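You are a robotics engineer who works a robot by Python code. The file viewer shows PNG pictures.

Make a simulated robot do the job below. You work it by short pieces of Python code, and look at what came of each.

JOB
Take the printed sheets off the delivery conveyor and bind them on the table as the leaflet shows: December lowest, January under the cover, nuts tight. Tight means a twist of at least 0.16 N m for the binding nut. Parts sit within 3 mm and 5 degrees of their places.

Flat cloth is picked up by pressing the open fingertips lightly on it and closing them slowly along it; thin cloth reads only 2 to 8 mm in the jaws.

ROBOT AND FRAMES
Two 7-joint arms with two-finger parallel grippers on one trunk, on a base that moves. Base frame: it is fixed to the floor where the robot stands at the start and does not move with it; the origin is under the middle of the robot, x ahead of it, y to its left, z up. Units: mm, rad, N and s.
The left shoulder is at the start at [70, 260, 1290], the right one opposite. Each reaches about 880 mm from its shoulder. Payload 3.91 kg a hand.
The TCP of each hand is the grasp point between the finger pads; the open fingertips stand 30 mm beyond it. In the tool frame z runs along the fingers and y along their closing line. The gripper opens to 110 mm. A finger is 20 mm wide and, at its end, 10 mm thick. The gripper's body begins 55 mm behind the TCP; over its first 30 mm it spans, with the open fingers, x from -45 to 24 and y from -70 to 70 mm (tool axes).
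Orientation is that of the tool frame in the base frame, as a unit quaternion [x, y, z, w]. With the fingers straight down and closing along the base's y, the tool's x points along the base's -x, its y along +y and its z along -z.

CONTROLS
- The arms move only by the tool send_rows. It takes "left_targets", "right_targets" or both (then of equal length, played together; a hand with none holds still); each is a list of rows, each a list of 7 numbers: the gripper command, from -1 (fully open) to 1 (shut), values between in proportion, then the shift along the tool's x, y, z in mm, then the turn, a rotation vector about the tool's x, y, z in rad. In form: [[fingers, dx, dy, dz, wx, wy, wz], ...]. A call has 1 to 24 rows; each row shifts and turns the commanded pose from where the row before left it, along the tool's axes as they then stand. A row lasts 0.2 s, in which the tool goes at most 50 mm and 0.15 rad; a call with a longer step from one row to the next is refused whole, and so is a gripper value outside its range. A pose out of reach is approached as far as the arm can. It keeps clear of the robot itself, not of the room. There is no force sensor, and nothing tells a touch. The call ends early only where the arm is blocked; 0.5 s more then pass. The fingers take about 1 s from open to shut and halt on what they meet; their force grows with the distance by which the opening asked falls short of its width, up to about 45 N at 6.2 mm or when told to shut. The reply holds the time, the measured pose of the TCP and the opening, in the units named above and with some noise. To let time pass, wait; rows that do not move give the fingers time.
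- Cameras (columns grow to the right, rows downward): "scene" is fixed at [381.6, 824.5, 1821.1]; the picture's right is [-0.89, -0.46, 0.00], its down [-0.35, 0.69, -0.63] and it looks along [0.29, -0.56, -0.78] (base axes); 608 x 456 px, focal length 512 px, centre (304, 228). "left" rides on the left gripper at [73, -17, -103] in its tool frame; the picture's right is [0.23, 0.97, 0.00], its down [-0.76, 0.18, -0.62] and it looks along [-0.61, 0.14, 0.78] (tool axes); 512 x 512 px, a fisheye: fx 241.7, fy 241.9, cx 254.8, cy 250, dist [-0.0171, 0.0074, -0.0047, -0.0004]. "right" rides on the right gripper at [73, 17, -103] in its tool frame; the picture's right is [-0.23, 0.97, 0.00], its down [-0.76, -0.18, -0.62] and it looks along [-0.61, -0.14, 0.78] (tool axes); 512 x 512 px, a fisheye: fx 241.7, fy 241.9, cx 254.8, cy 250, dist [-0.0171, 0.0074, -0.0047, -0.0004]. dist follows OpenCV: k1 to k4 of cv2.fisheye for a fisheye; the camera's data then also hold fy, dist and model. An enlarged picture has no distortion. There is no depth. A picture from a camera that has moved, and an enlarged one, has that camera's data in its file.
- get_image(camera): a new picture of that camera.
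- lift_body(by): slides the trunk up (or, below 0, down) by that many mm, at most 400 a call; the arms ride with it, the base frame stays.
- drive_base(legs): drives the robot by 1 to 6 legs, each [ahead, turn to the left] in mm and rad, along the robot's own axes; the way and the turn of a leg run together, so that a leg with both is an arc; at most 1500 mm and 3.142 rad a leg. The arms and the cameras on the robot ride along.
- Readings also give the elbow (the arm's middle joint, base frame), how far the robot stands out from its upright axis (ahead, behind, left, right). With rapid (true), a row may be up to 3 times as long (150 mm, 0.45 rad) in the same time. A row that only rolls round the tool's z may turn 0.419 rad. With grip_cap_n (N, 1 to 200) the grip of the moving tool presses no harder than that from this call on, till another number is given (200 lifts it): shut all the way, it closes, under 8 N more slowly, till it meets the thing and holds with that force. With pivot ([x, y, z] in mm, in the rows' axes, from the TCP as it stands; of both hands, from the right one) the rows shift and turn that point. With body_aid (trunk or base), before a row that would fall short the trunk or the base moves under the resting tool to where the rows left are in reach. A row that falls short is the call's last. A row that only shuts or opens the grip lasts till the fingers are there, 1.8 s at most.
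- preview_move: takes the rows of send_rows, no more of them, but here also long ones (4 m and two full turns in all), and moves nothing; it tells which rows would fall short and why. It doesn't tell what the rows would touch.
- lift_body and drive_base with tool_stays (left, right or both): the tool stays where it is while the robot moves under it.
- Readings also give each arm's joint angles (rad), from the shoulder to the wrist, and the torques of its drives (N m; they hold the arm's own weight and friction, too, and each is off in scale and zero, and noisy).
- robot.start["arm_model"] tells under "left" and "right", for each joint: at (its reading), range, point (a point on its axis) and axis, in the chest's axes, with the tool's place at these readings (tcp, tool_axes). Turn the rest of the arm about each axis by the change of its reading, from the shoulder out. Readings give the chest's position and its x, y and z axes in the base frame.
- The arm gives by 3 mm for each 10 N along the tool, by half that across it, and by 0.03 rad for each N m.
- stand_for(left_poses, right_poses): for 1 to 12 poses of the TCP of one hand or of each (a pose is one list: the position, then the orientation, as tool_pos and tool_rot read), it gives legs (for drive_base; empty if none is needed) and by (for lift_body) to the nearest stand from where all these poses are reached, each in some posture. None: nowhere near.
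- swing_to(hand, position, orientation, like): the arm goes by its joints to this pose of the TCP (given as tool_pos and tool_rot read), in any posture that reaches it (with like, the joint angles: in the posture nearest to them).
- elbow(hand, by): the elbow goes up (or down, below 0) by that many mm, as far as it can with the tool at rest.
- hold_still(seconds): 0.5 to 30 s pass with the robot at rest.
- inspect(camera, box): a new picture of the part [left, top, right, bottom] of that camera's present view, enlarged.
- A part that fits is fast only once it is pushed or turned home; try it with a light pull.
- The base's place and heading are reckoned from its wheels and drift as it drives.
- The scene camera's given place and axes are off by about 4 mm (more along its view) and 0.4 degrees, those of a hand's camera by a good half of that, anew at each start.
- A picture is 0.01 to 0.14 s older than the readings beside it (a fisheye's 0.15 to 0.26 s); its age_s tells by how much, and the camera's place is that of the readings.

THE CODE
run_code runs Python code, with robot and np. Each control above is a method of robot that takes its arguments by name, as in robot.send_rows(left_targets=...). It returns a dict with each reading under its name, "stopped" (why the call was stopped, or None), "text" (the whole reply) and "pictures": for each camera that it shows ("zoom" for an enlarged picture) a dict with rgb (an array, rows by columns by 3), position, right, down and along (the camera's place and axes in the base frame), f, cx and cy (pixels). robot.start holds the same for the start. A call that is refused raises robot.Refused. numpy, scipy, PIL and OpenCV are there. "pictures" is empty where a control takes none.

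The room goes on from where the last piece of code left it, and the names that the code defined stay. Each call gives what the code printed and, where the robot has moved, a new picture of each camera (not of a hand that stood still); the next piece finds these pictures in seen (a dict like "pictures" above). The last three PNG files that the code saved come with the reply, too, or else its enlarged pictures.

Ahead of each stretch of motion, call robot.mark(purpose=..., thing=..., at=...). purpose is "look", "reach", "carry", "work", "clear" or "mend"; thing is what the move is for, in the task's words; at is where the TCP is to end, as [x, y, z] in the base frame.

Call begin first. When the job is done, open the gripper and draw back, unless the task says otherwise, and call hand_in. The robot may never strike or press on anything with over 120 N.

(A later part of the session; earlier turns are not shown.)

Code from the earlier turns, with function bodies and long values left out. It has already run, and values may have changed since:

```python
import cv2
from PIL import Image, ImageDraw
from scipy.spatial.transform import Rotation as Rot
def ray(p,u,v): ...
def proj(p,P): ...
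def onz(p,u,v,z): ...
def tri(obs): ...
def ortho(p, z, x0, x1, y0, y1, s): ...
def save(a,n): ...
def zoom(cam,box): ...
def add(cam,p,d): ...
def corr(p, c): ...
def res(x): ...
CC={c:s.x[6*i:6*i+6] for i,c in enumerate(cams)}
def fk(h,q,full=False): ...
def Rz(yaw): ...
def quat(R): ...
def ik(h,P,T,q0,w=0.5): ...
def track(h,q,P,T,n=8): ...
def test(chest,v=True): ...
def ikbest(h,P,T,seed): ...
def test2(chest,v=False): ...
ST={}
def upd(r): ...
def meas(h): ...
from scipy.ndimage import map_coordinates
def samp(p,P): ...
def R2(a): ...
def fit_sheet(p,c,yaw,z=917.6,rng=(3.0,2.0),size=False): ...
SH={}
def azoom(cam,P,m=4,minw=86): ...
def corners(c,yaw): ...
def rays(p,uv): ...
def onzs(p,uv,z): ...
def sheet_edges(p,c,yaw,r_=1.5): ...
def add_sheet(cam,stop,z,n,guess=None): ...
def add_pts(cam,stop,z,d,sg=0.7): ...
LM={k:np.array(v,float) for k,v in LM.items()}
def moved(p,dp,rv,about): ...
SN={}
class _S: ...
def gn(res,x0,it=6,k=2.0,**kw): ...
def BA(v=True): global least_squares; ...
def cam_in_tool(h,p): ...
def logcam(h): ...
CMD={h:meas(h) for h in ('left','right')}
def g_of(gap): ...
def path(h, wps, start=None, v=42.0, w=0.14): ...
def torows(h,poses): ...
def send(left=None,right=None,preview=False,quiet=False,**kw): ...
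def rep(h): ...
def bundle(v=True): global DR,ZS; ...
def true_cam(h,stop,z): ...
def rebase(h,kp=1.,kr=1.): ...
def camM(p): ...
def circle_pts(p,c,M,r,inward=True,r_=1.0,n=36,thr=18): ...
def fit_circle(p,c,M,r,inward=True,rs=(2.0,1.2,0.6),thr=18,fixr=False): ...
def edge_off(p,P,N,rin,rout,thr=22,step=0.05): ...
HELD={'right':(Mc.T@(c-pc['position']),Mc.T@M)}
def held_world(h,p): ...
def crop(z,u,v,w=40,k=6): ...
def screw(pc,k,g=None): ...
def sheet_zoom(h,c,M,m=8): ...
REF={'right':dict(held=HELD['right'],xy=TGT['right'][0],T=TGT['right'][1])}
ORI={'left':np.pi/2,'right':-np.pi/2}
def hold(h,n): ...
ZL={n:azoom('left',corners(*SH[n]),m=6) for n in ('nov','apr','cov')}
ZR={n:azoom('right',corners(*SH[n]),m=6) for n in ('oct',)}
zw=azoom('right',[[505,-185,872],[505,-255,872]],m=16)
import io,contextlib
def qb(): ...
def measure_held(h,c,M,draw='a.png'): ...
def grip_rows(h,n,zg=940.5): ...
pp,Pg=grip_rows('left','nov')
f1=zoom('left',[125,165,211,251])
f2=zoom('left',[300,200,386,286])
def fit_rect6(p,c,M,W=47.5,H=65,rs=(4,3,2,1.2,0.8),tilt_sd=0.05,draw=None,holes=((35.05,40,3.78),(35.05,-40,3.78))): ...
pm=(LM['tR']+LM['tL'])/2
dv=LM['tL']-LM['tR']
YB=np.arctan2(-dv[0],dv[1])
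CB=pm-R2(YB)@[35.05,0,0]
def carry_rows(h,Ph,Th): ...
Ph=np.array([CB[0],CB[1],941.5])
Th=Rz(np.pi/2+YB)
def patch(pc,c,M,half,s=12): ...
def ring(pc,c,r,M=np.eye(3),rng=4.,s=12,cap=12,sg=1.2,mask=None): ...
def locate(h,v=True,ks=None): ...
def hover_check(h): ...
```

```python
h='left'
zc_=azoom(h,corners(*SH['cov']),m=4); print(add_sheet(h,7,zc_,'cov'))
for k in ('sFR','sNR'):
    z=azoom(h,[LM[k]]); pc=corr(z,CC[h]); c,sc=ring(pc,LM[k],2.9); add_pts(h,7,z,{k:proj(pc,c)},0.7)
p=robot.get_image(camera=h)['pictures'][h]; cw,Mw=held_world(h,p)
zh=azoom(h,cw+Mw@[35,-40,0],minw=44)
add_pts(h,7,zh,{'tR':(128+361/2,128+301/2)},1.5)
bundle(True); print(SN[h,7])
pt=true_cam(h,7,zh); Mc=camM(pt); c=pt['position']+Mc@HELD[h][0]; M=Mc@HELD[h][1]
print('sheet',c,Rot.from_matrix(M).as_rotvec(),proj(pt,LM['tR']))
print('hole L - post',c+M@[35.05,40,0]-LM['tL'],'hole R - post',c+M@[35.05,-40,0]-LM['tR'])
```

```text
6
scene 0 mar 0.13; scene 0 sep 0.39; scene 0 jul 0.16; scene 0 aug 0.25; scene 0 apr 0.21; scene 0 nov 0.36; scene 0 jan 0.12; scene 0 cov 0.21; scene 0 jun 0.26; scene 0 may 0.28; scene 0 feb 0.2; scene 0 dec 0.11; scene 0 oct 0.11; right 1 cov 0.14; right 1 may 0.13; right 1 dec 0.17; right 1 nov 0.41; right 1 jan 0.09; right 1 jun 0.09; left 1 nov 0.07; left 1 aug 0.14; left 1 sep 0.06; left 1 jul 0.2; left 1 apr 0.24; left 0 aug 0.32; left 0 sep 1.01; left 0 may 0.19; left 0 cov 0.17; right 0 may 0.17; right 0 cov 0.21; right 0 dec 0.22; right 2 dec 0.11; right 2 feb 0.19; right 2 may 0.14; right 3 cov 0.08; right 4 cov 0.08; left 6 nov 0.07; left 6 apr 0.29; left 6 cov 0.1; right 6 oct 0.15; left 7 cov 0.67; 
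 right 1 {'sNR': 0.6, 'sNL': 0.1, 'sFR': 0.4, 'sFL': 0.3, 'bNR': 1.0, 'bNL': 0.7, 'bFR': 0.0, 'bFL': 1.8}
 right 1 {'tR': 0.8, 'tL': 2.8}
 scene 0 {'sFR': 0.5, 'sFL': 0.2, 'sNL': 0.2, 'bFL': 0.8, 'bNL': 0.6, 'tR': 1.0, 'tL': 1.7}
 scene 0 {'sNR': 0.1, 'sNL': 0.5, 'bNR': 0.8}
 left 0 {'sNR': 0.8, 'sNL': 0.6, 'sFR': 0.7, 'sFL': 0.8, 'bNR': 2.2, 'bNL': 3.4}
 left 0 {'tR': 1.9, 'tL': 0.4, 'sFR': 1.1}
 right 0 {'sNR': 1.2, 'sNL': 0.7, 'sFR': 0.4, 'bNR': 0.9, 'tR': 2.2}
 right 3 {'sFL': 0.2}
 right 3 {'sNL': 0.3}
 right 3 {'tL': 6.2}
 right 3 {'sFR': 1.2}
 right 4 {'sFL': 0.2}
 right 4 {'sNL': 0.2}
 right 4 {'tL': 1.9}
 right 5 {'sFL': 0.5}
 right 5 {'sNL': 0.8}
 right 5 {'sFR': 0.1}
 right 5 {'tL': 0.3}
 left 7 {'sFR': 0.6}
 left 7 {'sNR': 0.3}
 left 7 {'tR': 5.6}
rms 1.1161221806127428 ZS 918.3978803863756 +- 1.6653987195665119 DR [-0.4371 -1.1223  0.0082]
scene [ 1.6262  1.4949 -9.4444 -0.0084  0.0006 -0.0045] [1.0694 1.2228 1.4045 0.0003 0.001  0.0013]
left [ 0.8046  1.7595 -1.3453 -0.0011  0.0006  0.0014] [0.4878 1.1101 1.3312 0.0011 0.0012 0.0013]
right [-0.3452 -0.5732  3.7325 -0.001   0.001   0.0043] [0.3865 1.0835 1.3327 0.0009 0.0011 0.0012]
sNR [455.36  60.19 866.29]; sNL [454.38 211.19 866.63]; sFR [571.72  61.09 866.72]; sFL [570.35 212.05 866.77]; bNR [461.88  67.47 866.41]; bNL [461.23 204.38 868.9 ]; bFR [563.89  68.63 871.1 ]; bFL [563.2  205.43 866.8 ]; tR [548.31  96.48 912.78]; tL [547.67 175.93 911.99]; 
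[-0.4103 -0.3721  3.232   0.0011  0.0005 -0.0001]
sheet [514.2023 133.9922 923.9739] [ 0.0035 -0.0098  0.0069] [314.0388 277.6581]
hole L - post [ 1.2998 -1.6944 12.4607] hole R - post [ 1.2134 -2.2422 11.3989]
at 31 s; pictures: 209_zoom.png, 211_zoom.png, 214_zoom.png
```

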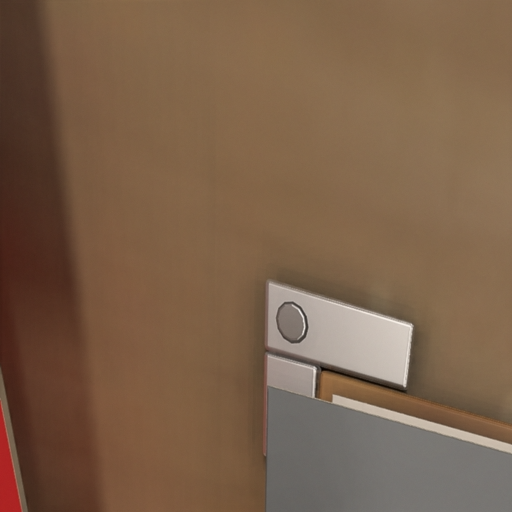

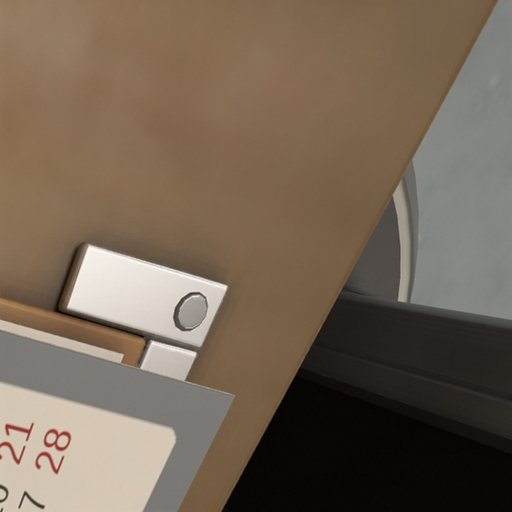

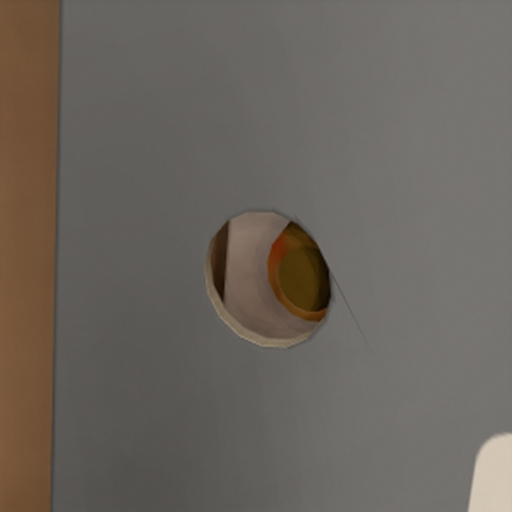

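```python
P0,T0=CMD['left']; Pn=P0+[-1.2,1.95,-5.5]; Tn=Rot.from_rotvec([-.001,.004,0]).as_matrix()@T0
Pn=Pn+[0.08,0.02,0]
r=send(left=[(Pn+[0,0,2.5],Tn,1),(Pn,Tn,1)])
HC=hover_check('left')
p=robot.get_image(camera=h)['pictures'][h]; cw,Mw=held_world(h,p)
zh2=azoom(h,cw+Mw@[35,40,0],minw=44); fix,_=locate(h,False)
I=Image.fromarray(np.clip(zh2['rgb']*1.5,0,255).astype(np.uint8)); dr=ImageDraw.Draw(I); a=np.linspace(0,6.28,24)
for u,v_ in proj(fix(zh2),LM['tL']+1.98*np.c_[np.cos(a),np.sin(a),0*a]): dr.point([u,v_],fill='cyan')
I.crop((128,128,384,384)).resize((512,512)).save('c.png')
```

```text
left t 32.1 pos [515.3 136.2 937. ] err [ 3.57 -1.54  1.  ] rot err [-0.0004  0.0031 -0.0016] gap 94.3 q [1.669, -0.194, -2.047, 2.206, -1.1, -0.201, -0.803]
held left [514.1 136.6 916.2] [ 0.0008 -0.0007  0.006 ] inliers 120 0.045 in cam [ -0.69 -20.31 144.36]
slip [-0.04  0.02 -0.02] [-0.0006  0.001   0.001 ]
sFR [ 0.42 -0.42  0.  ] 12.6; sNR [ 0.75 -0.33  0.  ] 12.6; camera fix [-0.4786  0.3641  0.4626  0.0002  0.0003  0.0006]
tip seen [0.15 0.55 0.  ] 3.25
hole-post L [0.64 1.31 4.73] R [0.52 0.76 3.87] tilt [ 0.001  -0.0004]
at 32 s; pictures: scene, left, a.png, b.png, c.png
```

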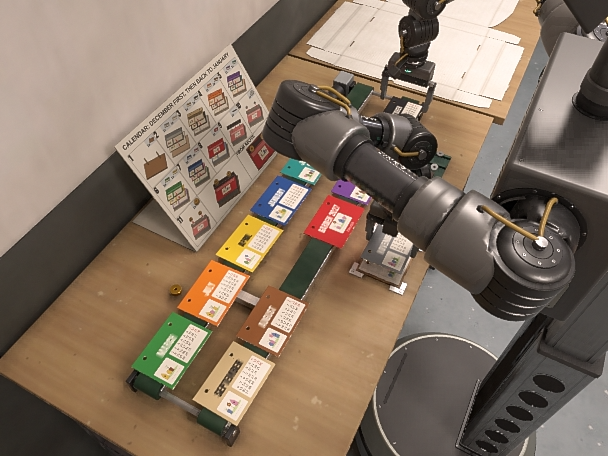

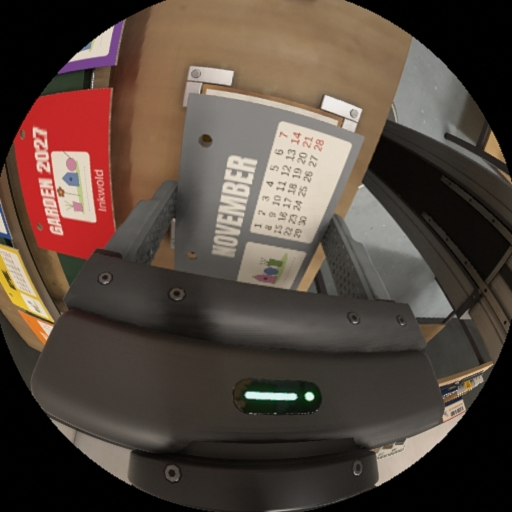

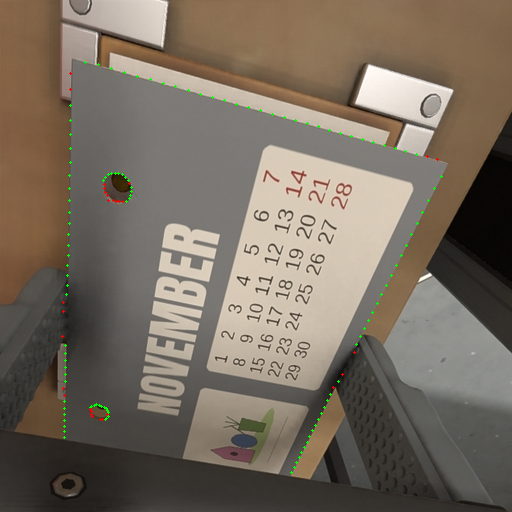

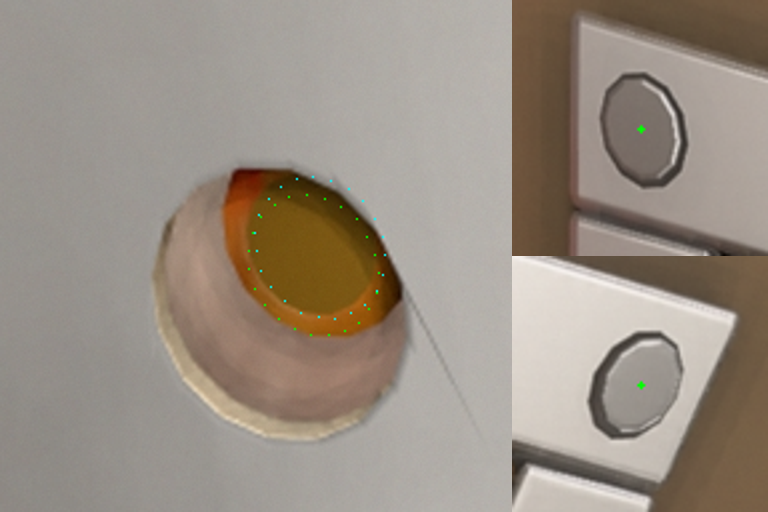

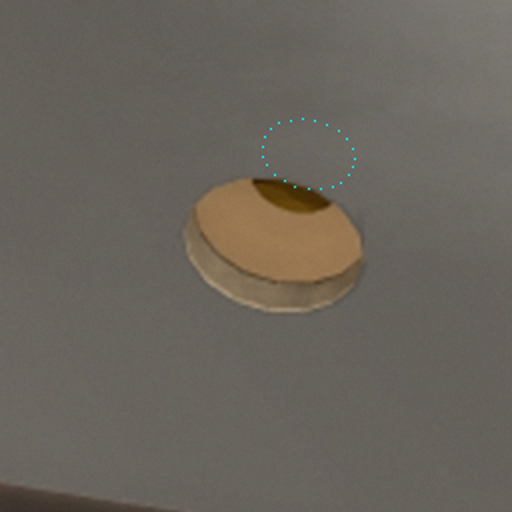

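```python
LM['tR']=np.array([548.3,96.45,912.7]); LM['tL']=np.array([547.65,176.45,912.7])
def thread_rows(h,Pn,Tn,down):
    zs=[2,5,9,17,27,34]; zs=[z for z in zs if z<down-2.5]+[down]
    return [(Pn-[0,0,z],Tn,1) for z in zs]
P0,T0=CMD['left']; Pn=P0+[-0.5,-0.7,0]
REF['left']=dict(held=HELD['left'],xy=Pn[:2].copy(),T=T0)
r=send(left=thread_rows('left',Pn,T0,36.5))
p=robot.get_image(camera=h)['pictures'][h]; old=HELD[h]
cw,Mw=held_world(h,p); c2,M2,k=measure_held(h,cw,Mw)
sl=HELD[h][0]-old[0]; rl=Rot.from_matrix(HELD[h][1]@old[1].T).as_rotvec(); print('slip',sl,rl)
if np.abs(sl).max()<1 and np.abs(rl).max()<0.02:
    robot.mark(purpose='clear',thing='November sheet',at=list(CMD[h][0]))
    r=send(left=[(*CMD[h],-1)])
    p=robot.get_image(camera=h)['pictures'][h]; c,M=held_world(h,p); zs_=sheet_zoom(h,c-[0,0,7],M)
    c3,M3,k,e=fit_rect6(corr(zs_,CC[h]),c-[0,0,7],M,draw='b.png',holes=()); print(c3,c3-c,Rot.from_matrix(M3).as_rotvec(),k,e)
```

```text
left t 33.7 pos [513.6 134.8 899.6] err [ 2.37 -2.24  0.1 ] rot err [-0.0004  0.0031 -0.0016] gap 94.3 q [1.569, -0.197, -2.1, 2.135, -1.107, -0.271, -0.862]
held left [512.9 134.8 878.8] [-0.0026  0.      0.0062] inliers 131 0.039 in cam [ -0.68 -20.32 144.39]
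slip [ 0.0142 -0.0095  0.0332] [ 0.0013  0.0006 -0.0004]
left t 34.3 pos [513.2 135.3 899.2] err [ 1.97 -1.74 -0.3 ] rot err [-0.0004  0.0031 -0.0016] gap 110.2 q [1.567, -0.197, -2.101, 2.136, -1.107, -0.272, -0.862]
[513.5497 135.1255 871.6612] [ 1.6918 -0.7838 -6.758 ] [0.0036 0.0097 0.0077] 140 0.026085460715236763
at 34 s; pictures: scene, left, a.png, b.png
```

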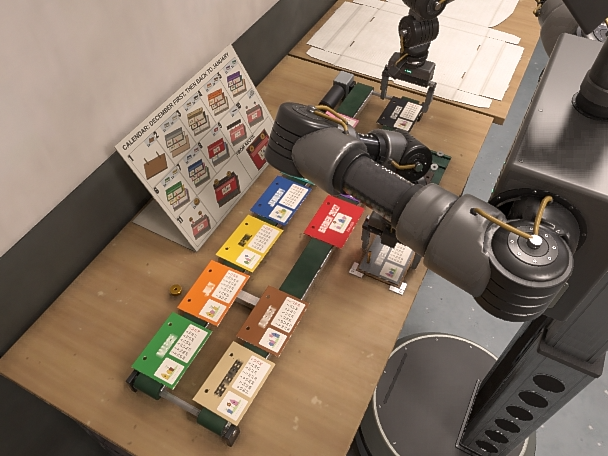

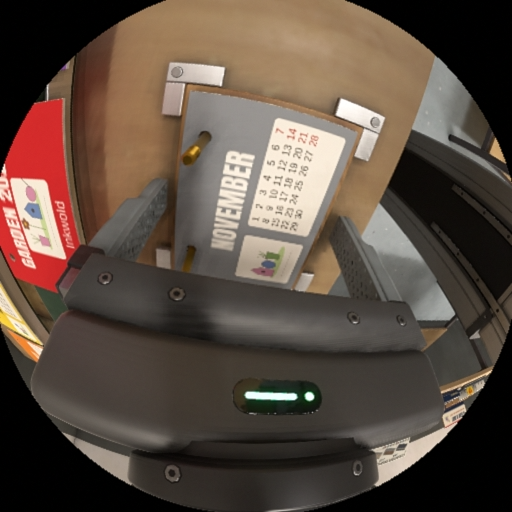

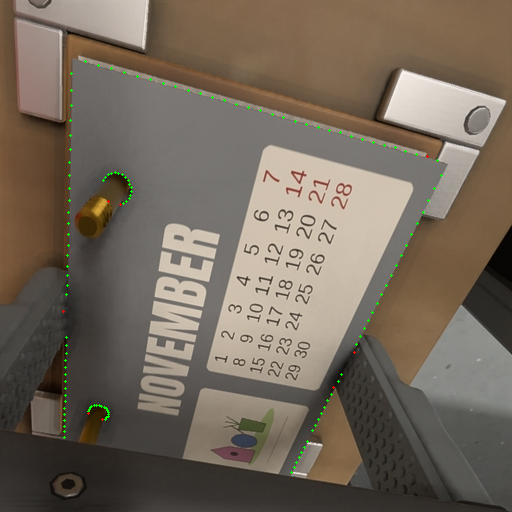

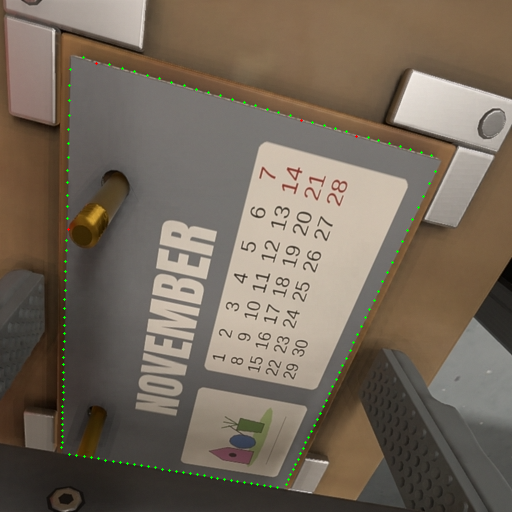

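```python
STACK=872.4; TH=1.8; ZG=941.5
def away_wps(h,n):
    P0,T0=CMD[h]; c,yaw=SH[n]; d=c-P0; d[2]=0; u=d/np.linalg.norm(d)
    up=np.array([P0[0],P0[1],950.])
    return [(up,None,-1,32),(np.r_[(P0+u*45)[:2],992],None,-1),(np.r_[(c-u*30)[:2],1000],Rz(ORI[h]+yaw),-1),([c[0],c[1],980],None,-1,28)]
def go_grip(h,n,other=None,from_base=False):
    c,yaw=SH[n]; Pg=np.array([c[0],c[1],ZG])+GOFF[h]; T=Rz(ORI[h]+yaw)
    w=(away_wps(h,n) if from_base else [])+[(Pg+[0,0,14],T,-1,28),(Pg,None,None,14)]
    D={h:path(h,w)}
    if other:
        o='left' if h=='right' else 'right'
        D[o]=path(o,other if isinstance(other,list) else away_wps(o,other))
        k=len(D[o])-len(D[h])
        if k>0 and not from_base: D[h]=hold(h,k)+D[h]
    robot.mark(purpose='reach',thing=NAME[n],at=list(Pg))
    send(**D,quiet=True); send(**{h:[(Pg,T,1)]},grip_cap_n=15)
    assert 92.5<ST[h+'_finger_gap']<96,'no sheet'
    c2,M2,k=measure_held(h,c,R2(yaw)); assert k>70
def go_hover(h,n):
    p=robot.get_image(camera=h)['pictures'][h]; Mc=camM(corr(p,CC[h])); R_=REF[h]
    d=R_['T']@CMD[h][1].T@Mc@(HELD[h][0]-R_['held'][0]); print('in-hand shift',d.round(2))
    assert abs(d).max()<6
    Ph=np.r_[R_['xy'],917.8+21]-d
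    robot.mark(purpose='carry',thing=NAME[n],at=[Ph[0],Ph[1],STACK+28])
    pp=carry_rows(h,Ph,R_['T']); send(**{h:pp+[pp[-1]]})
    return d,hover_check(h)
def put(h,n,d,HC):
    global STACK
    c,M,eL,eR,ts,sc=HC; e=(eL+eR)/2; dy=np.clip((eL[0]-eR[0])/80,-.02,.02)
    assert np.hypot(e[0],e[1])<4 and 1.5<e[2]<10,'offset too large'
    P0,T0=CMD[h]; Tn=R2(dy)@T0; Pn=P0-[e[0],e[1],0]+np.r_[(np.eye(3)-R2(dy))@[35,0,0]]
    down=c[2]-(STACK+7.7)
    zs=[z for z in (0.5,2.5,5.5,10,18,28,35) if z<down-2.5]+[down]
    send(**{h:[(Pn-[0,0,z],Tn,1) for z in zs]})
    p=robot.get_image(camera=h)['pictures'][h]; old=HELD[h]
    cw,Mw=held_world(h,p); measure_held(h,cw,Mw)
    sl=HELD[h][0]-old[0]; rl=Rot.from_matrix(HELD[h][1]@old[1].T).as_rotvec(); print('slip',sl,rl)
    assert np.abs(sl).max()<1.2 and np.abs(rl).max()<0.025,'slipped'
    REF[h]['xy']=0.5*REF[h]['xy']+0.5*(Pn+d)[:2]; REF[h]['T']=R2(dy/2)@T0
    robot.mark(purpose='clear',thing=NAME[n],at=list(CMD[h][0]))
    send(**{h:[(*CMD[h],-1)]},quiet=True)
    p=robot.get_image(camera=h)['pictures'][h]; fix,_=locate(h,False)
    g=np.array([512.9,136.2,STACK+TH]); z=sheet_zoom(h,g,R2(.008))
    c3,M3,k,e=fit_rect6(fix(z),g,R2(.008),draw='c.png',holes=(),tilt_sd=0.004); print('lies at',c3.round(2),Rot.from_matrix(M3).as_rotvec(),k,round(e,3))
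    STACK+=TH; LAID.append((n,c3[2]))
LAID=[]; GOFF={'left':np.zeros(3),'right':np.array([1.5,-0.5,0])}
NAME={k:v+' sheet' for k,v in dict(dec='December',nov='November',oct='October',sep='September',aug='August',jul='July',jun='June',may='May',apr='April',mar='March',feb='February',jan='January',cov='cover').items()}
go_grip('right','oct',other='sep')
d,HC=go_hover('right','oct')
```

```text
right t 39.3 pos [ 655.4 -290.8  941.2] err [-2.35  1.38 -0.3 ] rot err [-0.0028 -0.      0.0007] gap 94.4 q [1.717, 1.023, -2.131, 1.965, -1.14, -0.093, -2.257]
held right [ 655.9 -292.8  918.6] [0.0018 0.0065 0.0096] inliers 149 0.031 in cam [  0.19 -17.61 141.12]
in-hand shift [ 0.15 -0.88  0.46]
right t 42.7 pos [513.5 139.3 941.2] err [-1.87  2.33  2.86] rot err [-0.0028 -0.     -0.0018] gap 94.4 q [1.602, -0.229, -1.951, 2.129, -1.222, -0.173, -0.838]
held right [511.7 137.8 919.7] [0.0005 0.0055 0.0093] inliers 166 0.039 in cam [  0.12 -17.69 141.1 ]
slip [-0.07 -0.08 -0.03] [0.0003 0.0021 0.002 ]
sFL [-0.83  0.    0.  ] 9.9; sNL [-0.67  0.    0.  ] 13.3; camera fix [ 0.704  -0.0003  0.2415  0.     -0.0003  0.    ]
tip seen [-0.5  -0.15  0.  ] 9.99
hole-post L [-0.53  1.7   7.05] R [-0.44  1.71  7.01] tilt [0.0005 0.0051]
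at 43 s; pictures: scene, right, left, a.png, b.png
```

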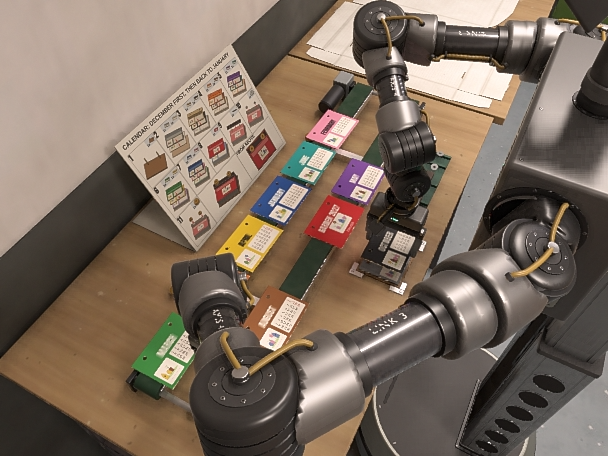

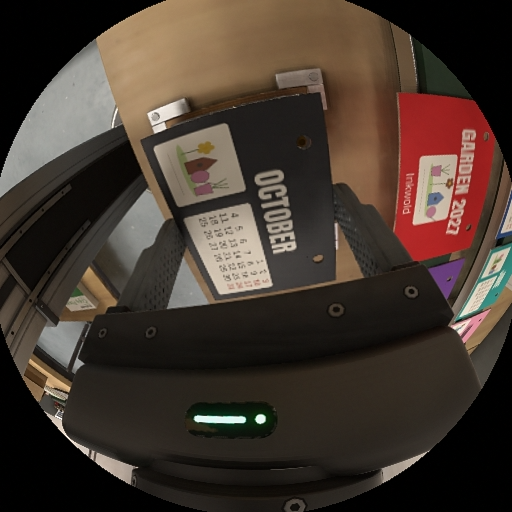

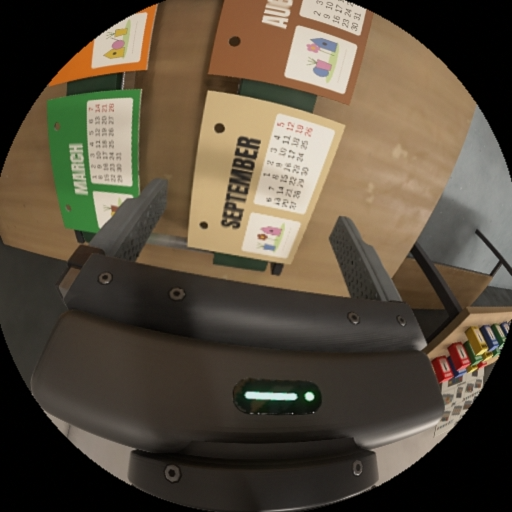

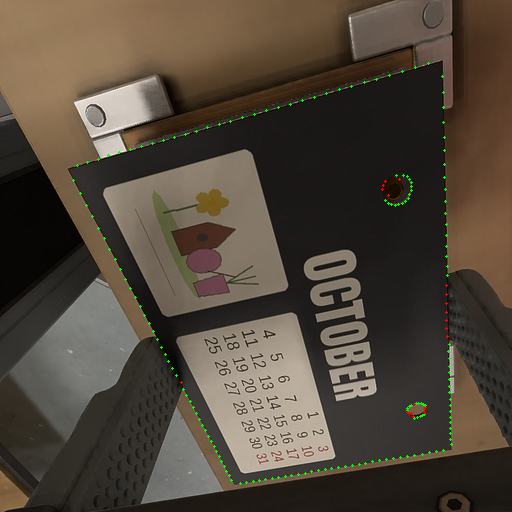

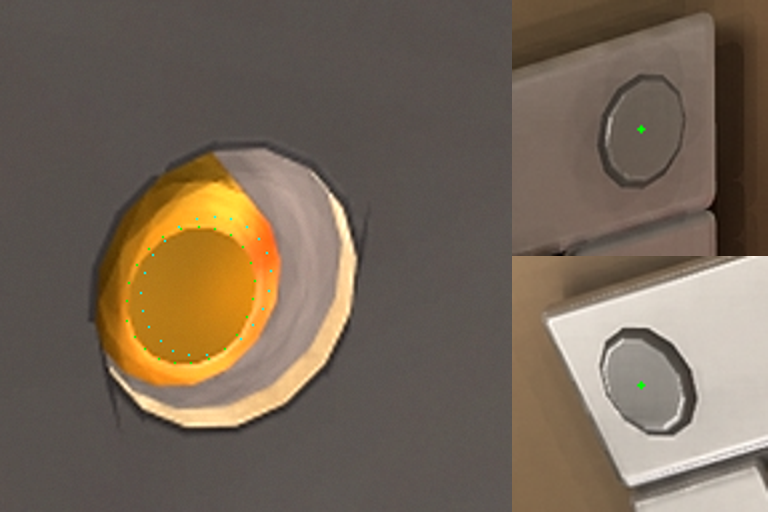

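```python
def use_tip(HC,w=0.8):
    c,M,eL,eR,ts,sc=HC; return (c,M,eL-w*ts,eR-w*ts,ts,sc)
put('right','oct',d,use_tip(HC))
```

```text
right t 44.8 pos [514.6 134.3 899.4] err [-0.86 -0.88  0.87] rot err [-0.0028 -0.     -0.0007] gap 92.8 q [1.51, -0.222, -2.032, 2.059, -1.196, -0.258, -0.913]
held right [517.1 134.  881.6] [0.0138 0.0037 0.0053] inliers 112 0.07 in cam [  2.57 -15.68 138.09]
slip [ 2.4578  2.0132 -3.0057] [ 0.012  -0.0056  0.0021]
Traceback (most recent call last):
  File "code49", line 4, in <module>
    put('right','oct',d,use_tip(HC))
    ~~~^^^^^^^^^^^^^^^^^^^^^^^^^^^^^
  File "code48", line 39, in put
    assert np.abs(sl).max()<1.2 and np.abs(rl).max()<0.025,'slipped'
           ^^^^^^^^^^^^^^^^^^^^^^^^^^^^^^^^^^^^^^^^^^^^^^^
AssertionError: slipped
at 45 s; pictures: scene, right, a.png
```

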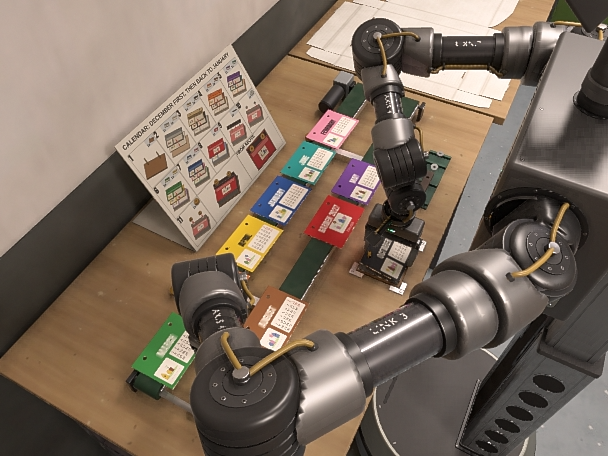

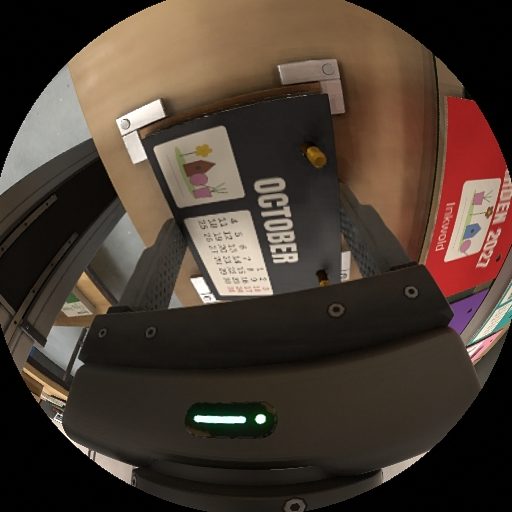

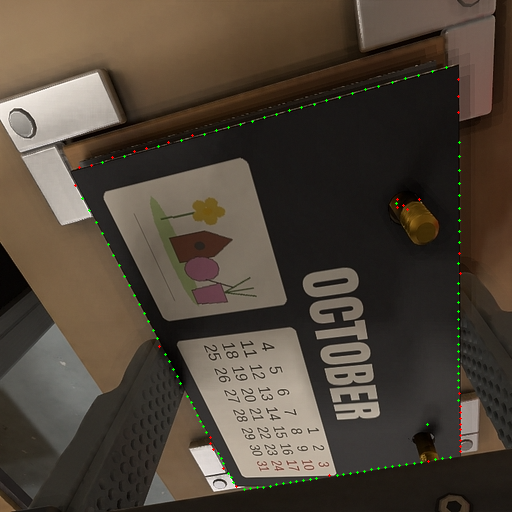

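```python
h='right'
robot.mark(purpose='clear',thing=NAME['oct'],at=list(CMD[h][0]))
send(right=[(*CMD[h],-1)])
fix,_=locate(h,True)
def check_laid(h,fix):
    g=np.array([512.9,136.2,STACK+TH]); z=sheet_zoom(h,g,R2(.008))
    c3,M3,k,e=fit_rect6(fix(z),g,R2(.008),draw='c.png',holes=(),tilt_sd=0.01); print('lies at',c3.round(2),Rot.from_matrix(M3).as_rotvec(),k,round(e,3)); return c3
c3=check_laid(h,fix)
p=robot.get_image(camera=h)['pictures'][h]; print(fix(p)['position'],CMD[h][0])
zt=azoom(h,[LM['tL']]); print(ring(fix(zt),LM['tL'],1.98,rng=2,s=20))
z=zoom('scene',[335,215,435,295]); save(z['rgb'],'b.png')
```

```text
right t 45.4 pos [515.3 135.1 898.1] err [-0.16 -0.08 -0.43] rot err [-0.0028 -0.     -0.0007] gap 110.0 q [1.504, -0.223, -2.037, 2.056, -1.196, -0.262, -0.915]
sFL [-1.08 -0.5   0.  ] 9.9; sNL [ 0.83 -0.5   0.  ] 13.7; camera fix [ 0.3964  0.4034  2.1305  0.0002 -0.0001 -0.0001]
lies at [513.94 135.37 872.44] [0.0019 0.0029 0.0082] 125 0.03
[529.6491 206.9392 997.558 ] [515.4605 135.1786 898.5309]
(array([547.85, 176.15, 912.7 ]), np.float64(7.642695428814096))
at 45 s; pictures: scene, right, c.png, b.png
```

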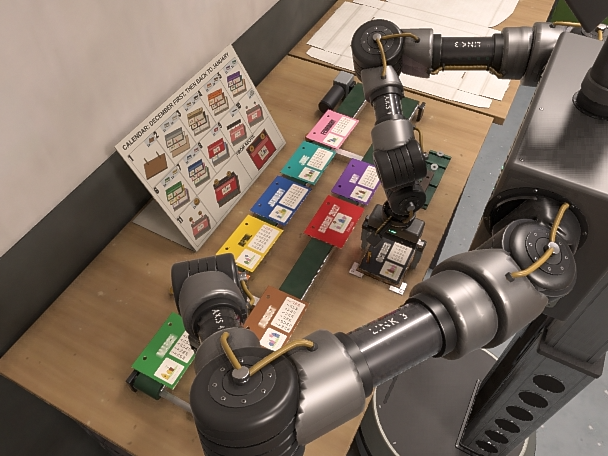

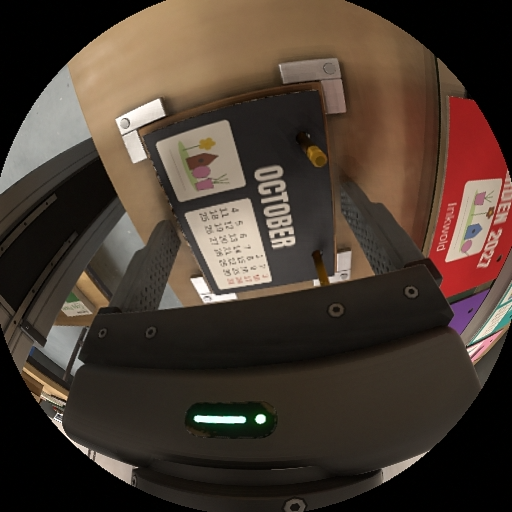

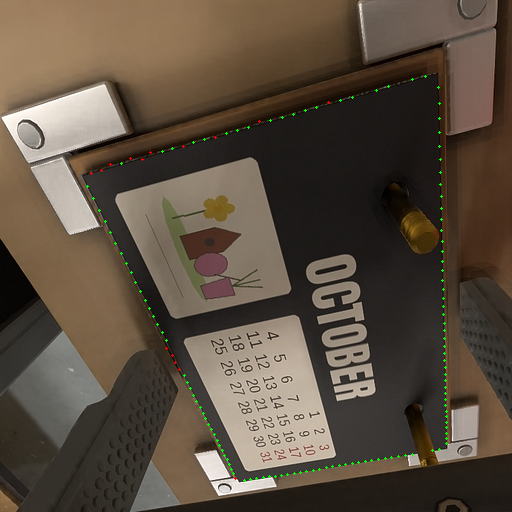

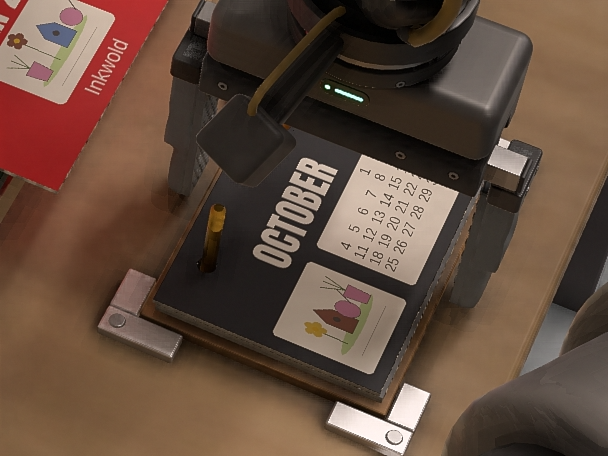

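```python
TH=1.6; STACK=873.3; LAID.append(('oct',c3[2]))
go_grip('left','sep',other='jun')
d,HC=go_hover('left','sep')
for i in range(2):
    upd(robot.hold_still(seconds=0.5)); rep('left'); HC=hover_check('left')
```

```text
left t 49.8 pos [650.6 565.8 938.9] err [ 1.04 -0.28 -2.6 ] rot err [-0.0014  0.0014  0.0006] gap 94.2 q [1.768, 1.093, -2.197, 1.957, -1.119, -0.077, -2.342]
held left [650.5 565.1 919.7] [ 0.0008  0.0006 -0.0247] inliers 134 0.024 in cam [ -0.69 -20.05 143.68]
in-hand shift [ 0.05 -0.21  0.69]
left t 53.0 pos [511.5 135.4 936.5] err [ 0.32 -1.85 -1.61] rot err [ 0.0052 -0.0026 -0.0044] gap 94.2 q [1.602, -0.18, -1.983, 2.204, -1.21, -0.211, -0.794]
held left [509.  135.7 915.7] [0.0042 0.0026 0.0015] inliers 113 0.034 in cam [ -0.62 -20.15 143.69]
slip [ 0.07 -0.1   0.02] [ 0.0008 -0.0005 -0.0004]
sFR [-2.08  0.5   0.  ] 11.9; sNR [-0.42  0.58  0.  ] 13.0; camera fix [ 1.3427 -0.4674  2.4476 -0.0002 -0.0005  0.0005]
tip seen [-0.55  0.25  0.  ] 2.85
hole-post L [-2.34 -1.23  5.54] R [-2.83 -1.23  5.22] tilt [0.0039 0.0021]
left t 53.5 pos [511.7 135.3 936.8] err [ 0.52 -1.95 -1.31] rot err [ 0.0052  0.0003 -0.0044] gap 94.2 q [1.602, -0.18, -1.983, 2.204, -1.21, -0.211, -0.794]
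held left [509.1 135.6 916.1] [ 0.0015 -0.0006  0.0012] inliers 121 0.033 in cam [ -0.58 -20.09 143.65]
slip [ 0.04  0.06 -0.04] [ 0.0035 -0.0023 -0.0015]
sFR [-0.75  0.    0.  ] 11.7; sNR [-1.25  0.    0.  ] 12.5; camera fix [ 0.8507 -0.0085 -0.6931  0.     -0.0005  0.    ]
tip seen [-0.45  0.05  0.  ] 2.1
hole-post L [-2.63 -0.84  2.81] R [-3.18 -0.84  2.69] tilt [ 0.0015 -0.0011]
left t 54.0 pos [511.7 135.3 936.8] err [ 0.52 -1.95 -1.31] rot err [ 0.0052 -0.0026 -0.0044] gap 94.2 q [1.602, -0.178, -1.983, 2.204, -1.21, -0.211, -0.794]
held left [509.2 135.6 916.1] [ 0.002  -0.0004  0.0012] inliers 123 0.035 in cam [ -0.61 -20.09 143.62]
slip [-0.03  0.   -0.03] [-0.0004  0.0003  0.0002]
sFR [-0.83 -0.25  0.  ] 11.5; sNR [-1.33 -0.17  0.  ] 12.6; camera fix [ 0.9252  0.1899 -0.6938  0.0001 -0.0005  0.0007]
tip seen [-0.5  0.1  0. ] 2.43
hole-post L [-2.57 -0.61  2.87] R [-3.07 -0.61  2.7 ] tilt [ 0.0021 -0.0009]
at 54 s; pictures: scene, right, left, a.png, b.png
```

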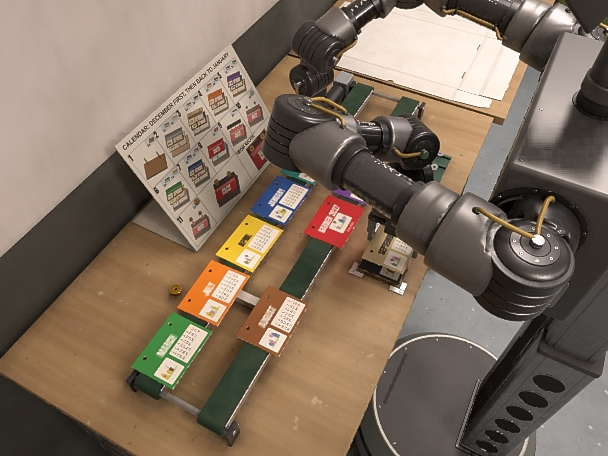

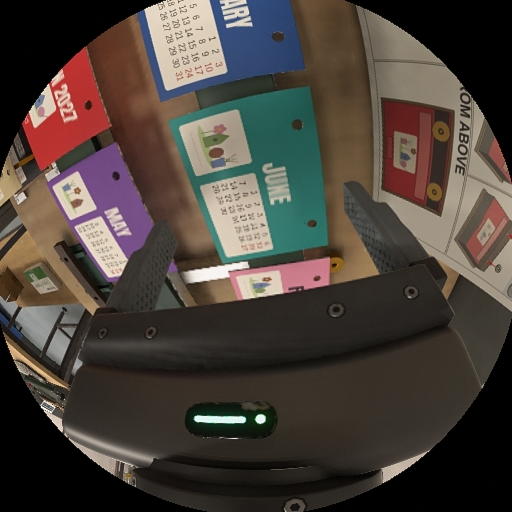

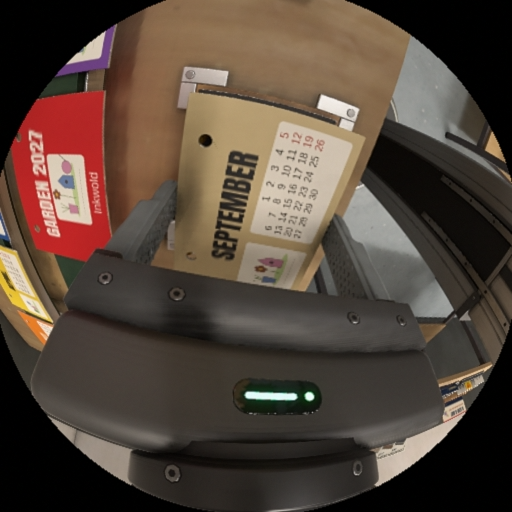

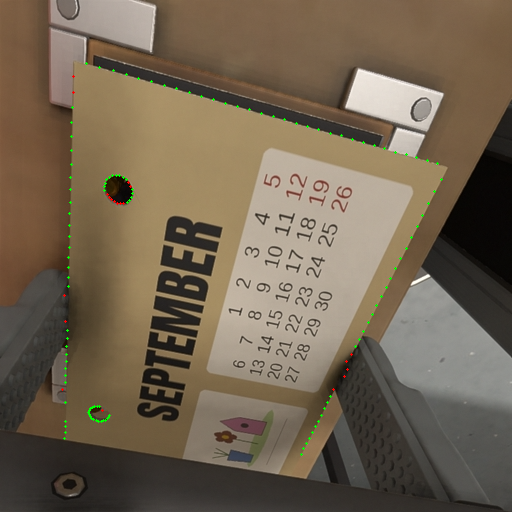

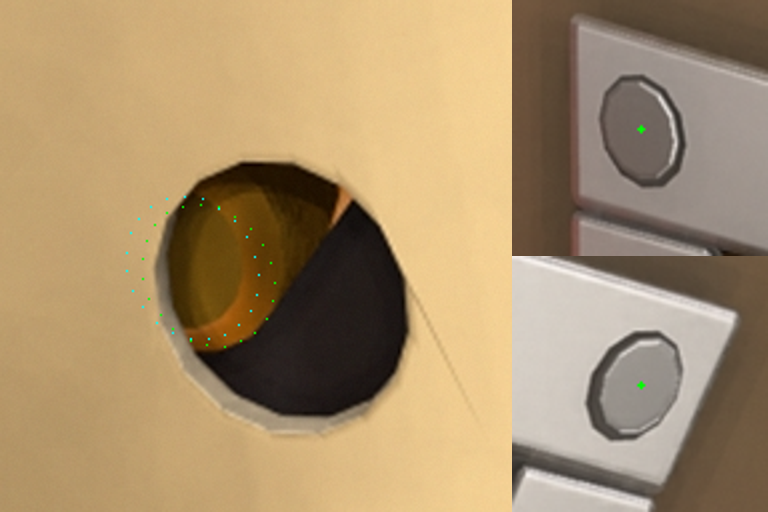

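```python
def tipfind(pz,t0,mask=None,rng=1.5):
    im=cv2.GaussianBlur(pz['rgb'].astype(np.float32),(0,0),1.3); gu=np.gradient(im,axis=1); gv=np.gradient(im,axis=0)
    a=np.linspace(0,2*np.pi,72,endpoint=False); U=np.c_[np.cos(a),np.sin(a),0*a]
    o=np.arange(-rng,rng+.01,.05); DX,DY=np.meshgrid(o,o,indexing='ij'); Dd=np.stack([DX,DY,0*DX],-1)
    away=(t0-pz['position'])[:2]; away/=np.linalg.norm(away); S=0
    for r_,dz,sel in ((1.98,0,np.ones(len(a),bool)),(2.98,-1.05,U[:,:2]@away>-0.1)):
        P=t0+[0,0,dz]+r_*U[sel]; T_=np.c_[-U[sel,1],U[sel,0],0*U[sel,0]]
        tg=proj(pz,P+.05*T_)-proj(pz,P); tg/=np.linalg.norm(tg,axis=1)[:,None]
        Q=P[None,None]+Dd[:,:,None,:]; uv=proj(pz,Q).astype(np.float32)
        sh=uv.shape[:3]; U_=uv[...,0].reshape(-1,sh[2]); V_=uv[...,1].reshape(-1,sh[2])
        Gu=cv2.remap(gu,U_,V_,cv2.INTER_LINEAR); Gv=cv2.remap(gv,U_,V_,cv2.INTER_LINEAR)
        rad=np.linalg.norm(Gu*tg[None,:,1,None]-Gv*tg[None,:,0,None],axis=-1); tan=np.linalg.norm(Gu*tg[None,:,0,None]+Gv*tg[None,:,1,None],axis=-1)
        sc=np.sqrt(np.maximum(rad-1.5*tan,0)).reshape(sh)
        if mask is not None:
            m=mask(Q); sc=(sc-0.6)*m
        S=S+sc.sum(-1)
    i,j=np.unravel_index(S.argmax(),S.shape); return t0+[o[i],o[j],0],S.max()/10
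def hover_check(h):
    p=robot.get_image(camera=h)['pictures'][h]; old=HELD[h]
    cw,Mw=held_world(h,p); measure_held(h,cw,Mw)
    print('slip',(HELD[h][0]-old[0]).round(2),Rot.from_matrix(HELD[h][1]@old[1].T).as_rotvec())
    fix,im=locate(h); pt=fix(p); Mc=camM(pt); c=pt['position']+Mc@HELD[h][0]; M=Mc@HELD[h][1]
    sy,tk=(-40,'tR') if h=='left' else (40,'tL')
    zh=azoom(h,cw+Mw@[35,sy,0],minw=44); pz=fix(zh); hc=c+M@[35.05,sy,0]
    def mask(P):
        o=pz['position']; D=P-o; m=1
        for dz in (0,-1.7):
            Q=o+D*((hc[2]+dz-o[2])/D[...,2])[...,None]; m=m*(np.linalg.norm((Q-hc)[...,:2],axis=-1)<3.4)
        return m
    t,sc=tipfind(pz,LM[tk],mask)
    print('tip seen',(t-LM[tk]).round(2),round(sc,2))
    a=np.linspace(0,6.28,24); I=Image.fromarray(np.clip(zh['rgb']*1.5,0,255).astype(np.uint8)); dr=ImageDraw.Draw(I)
    for cc,col in ((LM[tk],'cyan'),(t,'lime')):
        for u,v_ in proj(pz,cc+1.98*np.c_[np.cos(a),np.sin(a),0*a]): dr.point([u,v_],fill=col)
    I=np.array(I.crop((128,128,384,384)).resize((512,512)))
    save(np.hstack([I,im]),'b.png')
    eL=c+M@[35.05,40,0]-LM['tL']; eR=c+M@[35.05,-40,0]-LM['tR']
    print('hole-post L',eL.round(2),'R',eR.round(2),'tilt',Rot.from_matrix(M).as_rotvec()[:2])
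    return c,M,eL,eR,t-LM[tk],sc
HC=hover_check('left')
c,M,eL,eR,ts,sc=use_tip(HC); e=(eL+eR)/2; dy=(eL[0]-eR[0])/80; print(e,dy)
P0,T0=CMD['left']
if abs(ts[0]-0.4)<0.4:
    send(left=[(P0-[e[0],e[1],0]+(np.eye(3)-R2(dy))@[35,0,0],R2(dy)@T0,1)]); upd(robot.hold_still(seconds=0.5)); rep('left'); HC=hover_check('left')
```

```text
held left [509.2 135.6 916.1] [ 0.002  -0.0003  0.0013] inliers 123 0.031 in cam [ -0.61 -20.09 143.62]
slip [ 0. -0.  0.] [-0.      0.0001  0.    ]
sFR [-0.83 -0.17  0.  ] 11.5; sNR [-1.33 -0.17  0.  ] 12.6; camera fix [ 0.9276  0.144  -0.6931  0.0001 -0.0005  0.    ]
tip seen [ 0.55 -0.3   0.  ] 5.31
hole-post L [-2.5  -0.66  2.86] R [-3.04 -0.66  2.69] tilt [ 0.002  -0.0008]
[-3.2125 -0.4237  2.7746] 0.0068040185820336775
left t 54.5 pos [515.  134.3 935.7] err [ 0.6  -3.14 -2.41] rot err [0.0024 0.0003 0.0001] gap 94.2 q [1.602, -0.171, -1.981, 2.194, -1.208, -0.206, -0.803]
left t 55.0 pos [515.1 134.3 935.7] err [ 0.7  -3.14 -2.41] rot err [0.0024 0.0003 0.0001] gap 94.2 q [1.602, -0.171, -1.981, 2.194, -1.208, -0.206, -0.803]
held left [515.2 133.9 916.1] [0.0028 0.0003 0.0103] inliers 125 0.042 in cam [ -0.63 -20.07 143.6 ]
slip [-0.03  0.02 -0.03] [-0.0012 -0.      0.0005]
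sFR [ 1.42 -1.58  0.  ] 11.8; sNR [ 1.   -1.58  0.  ] 12.0; camera fix [-1.1779  1.4806 -0.5999  0.0005  0.0005  0.    ]
tip seen [ 0.6  -0.25  0.  ] 20.99
hole-post L [ 0.96 -0.66  2.91] R [ 1.14 -0.66  2.64] tilt [0.0033 0.0007]
at 55 s; pictures: scene, left, a.png, b.png
```

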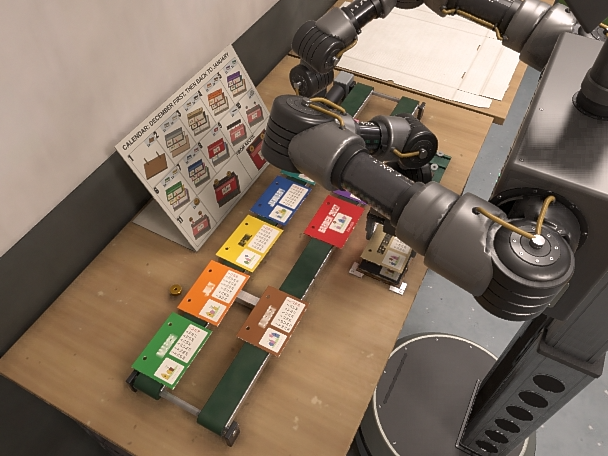

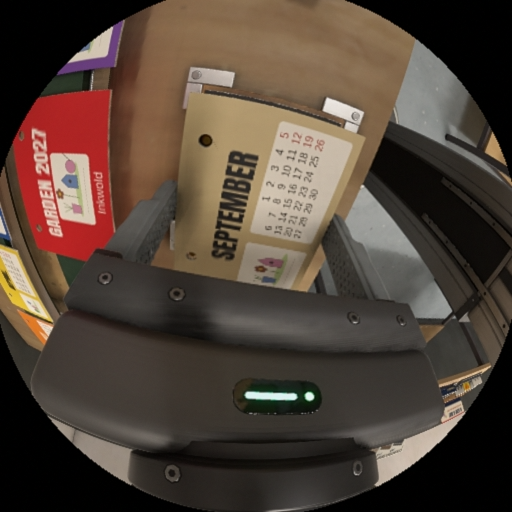

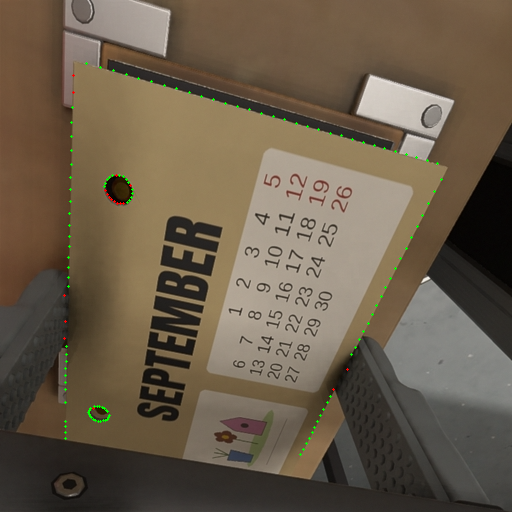

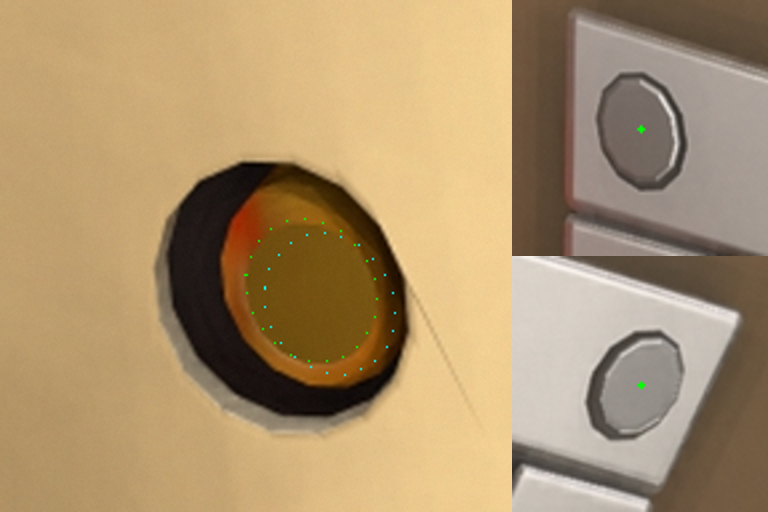

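```python
def put(h,n,d,HC):
    global STACK
    c,M,eL,eR,ts,sc=HC; e=(eL+eR)/2; dy=np.clip((eL[0]-eR[0])/80,-.02,.02)
    assert np.hypot(e[0],e[1])<4 and 1.5<e[2]<10,'offset too large'
    P0,T0=CMD[h]; Tn=R2(dy)@T0; Pn=P0-0.88*np.array([e[0],e[1],0])+(np.eye(3)-R2(dy))@[35,0,0]
    down=c[2]-(STACK+7.7)
    zs=[z for z in (0.3,2,5,9,17,27,35) if z<down-2.5]+[down]
    send(**{h:[(Pn-[0,0,z],Tn,1) for z in zs]})
    p=robot.get_image(camera=h)['pictures'][h]; old=HELD[h]
    cw,Mw=held_world(h,p); measure_held(h,cw,Mw)
    sl=HELD[h][0]-old[0]; rl=Rot.from_matrix(HELD[h][1]@old[1].T).as_rotvec(); print('slip',sl,rl)
    assert np.abs(sl).max()<1.2 and np.abs(rl).max()<0.025,'slipped'
    REF[h]['xy']=0.4*REF[h]['xy']+0.6*(Pn+d)[:2]; REF[h]['T']=R2(dy/2)@T0
    robot.mark(purpose='clear',thing=NAME[n],at=list(CMD[h][0]))
    send(**{h:[(*CMD[h],-1)]},quiet=True)
    fix,_=locate(h,False); c3=check_laid(h,fix)
    STACK+=TH; LAID.append((n,round(c3[2],1)))
put('left','sep',d,use_tip(HC))
for k in ('tR','tL'): LM[k]=LM[k]+[0.4,-0.25,0]
```

```text
left t 56.9 pos [514.4 135.5 902.6] err [ 0.5  -2.42 -1.01] rot err [-0.0033  0.0002 -0.0005] gap 94.2 q [1.522, -0.171, -2.044, 2.135, -1.19, -0.284, -0.862]
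held left [513.9 135.4 882. ] [-0.0022 -0.0058  0.0094] inliers 121 0.037 in cam [ -0.66 -20.01 143.54]
slip [-0.0289  0.0657 -0.0611] [-0.0003 -0.0008 -0.0004]
lies at [513.48 136.44 874.61] [-0.0138  0.0034  0.0106] 116 0.055
at 58 s; pictures: scene, left, a.png, c.png
```

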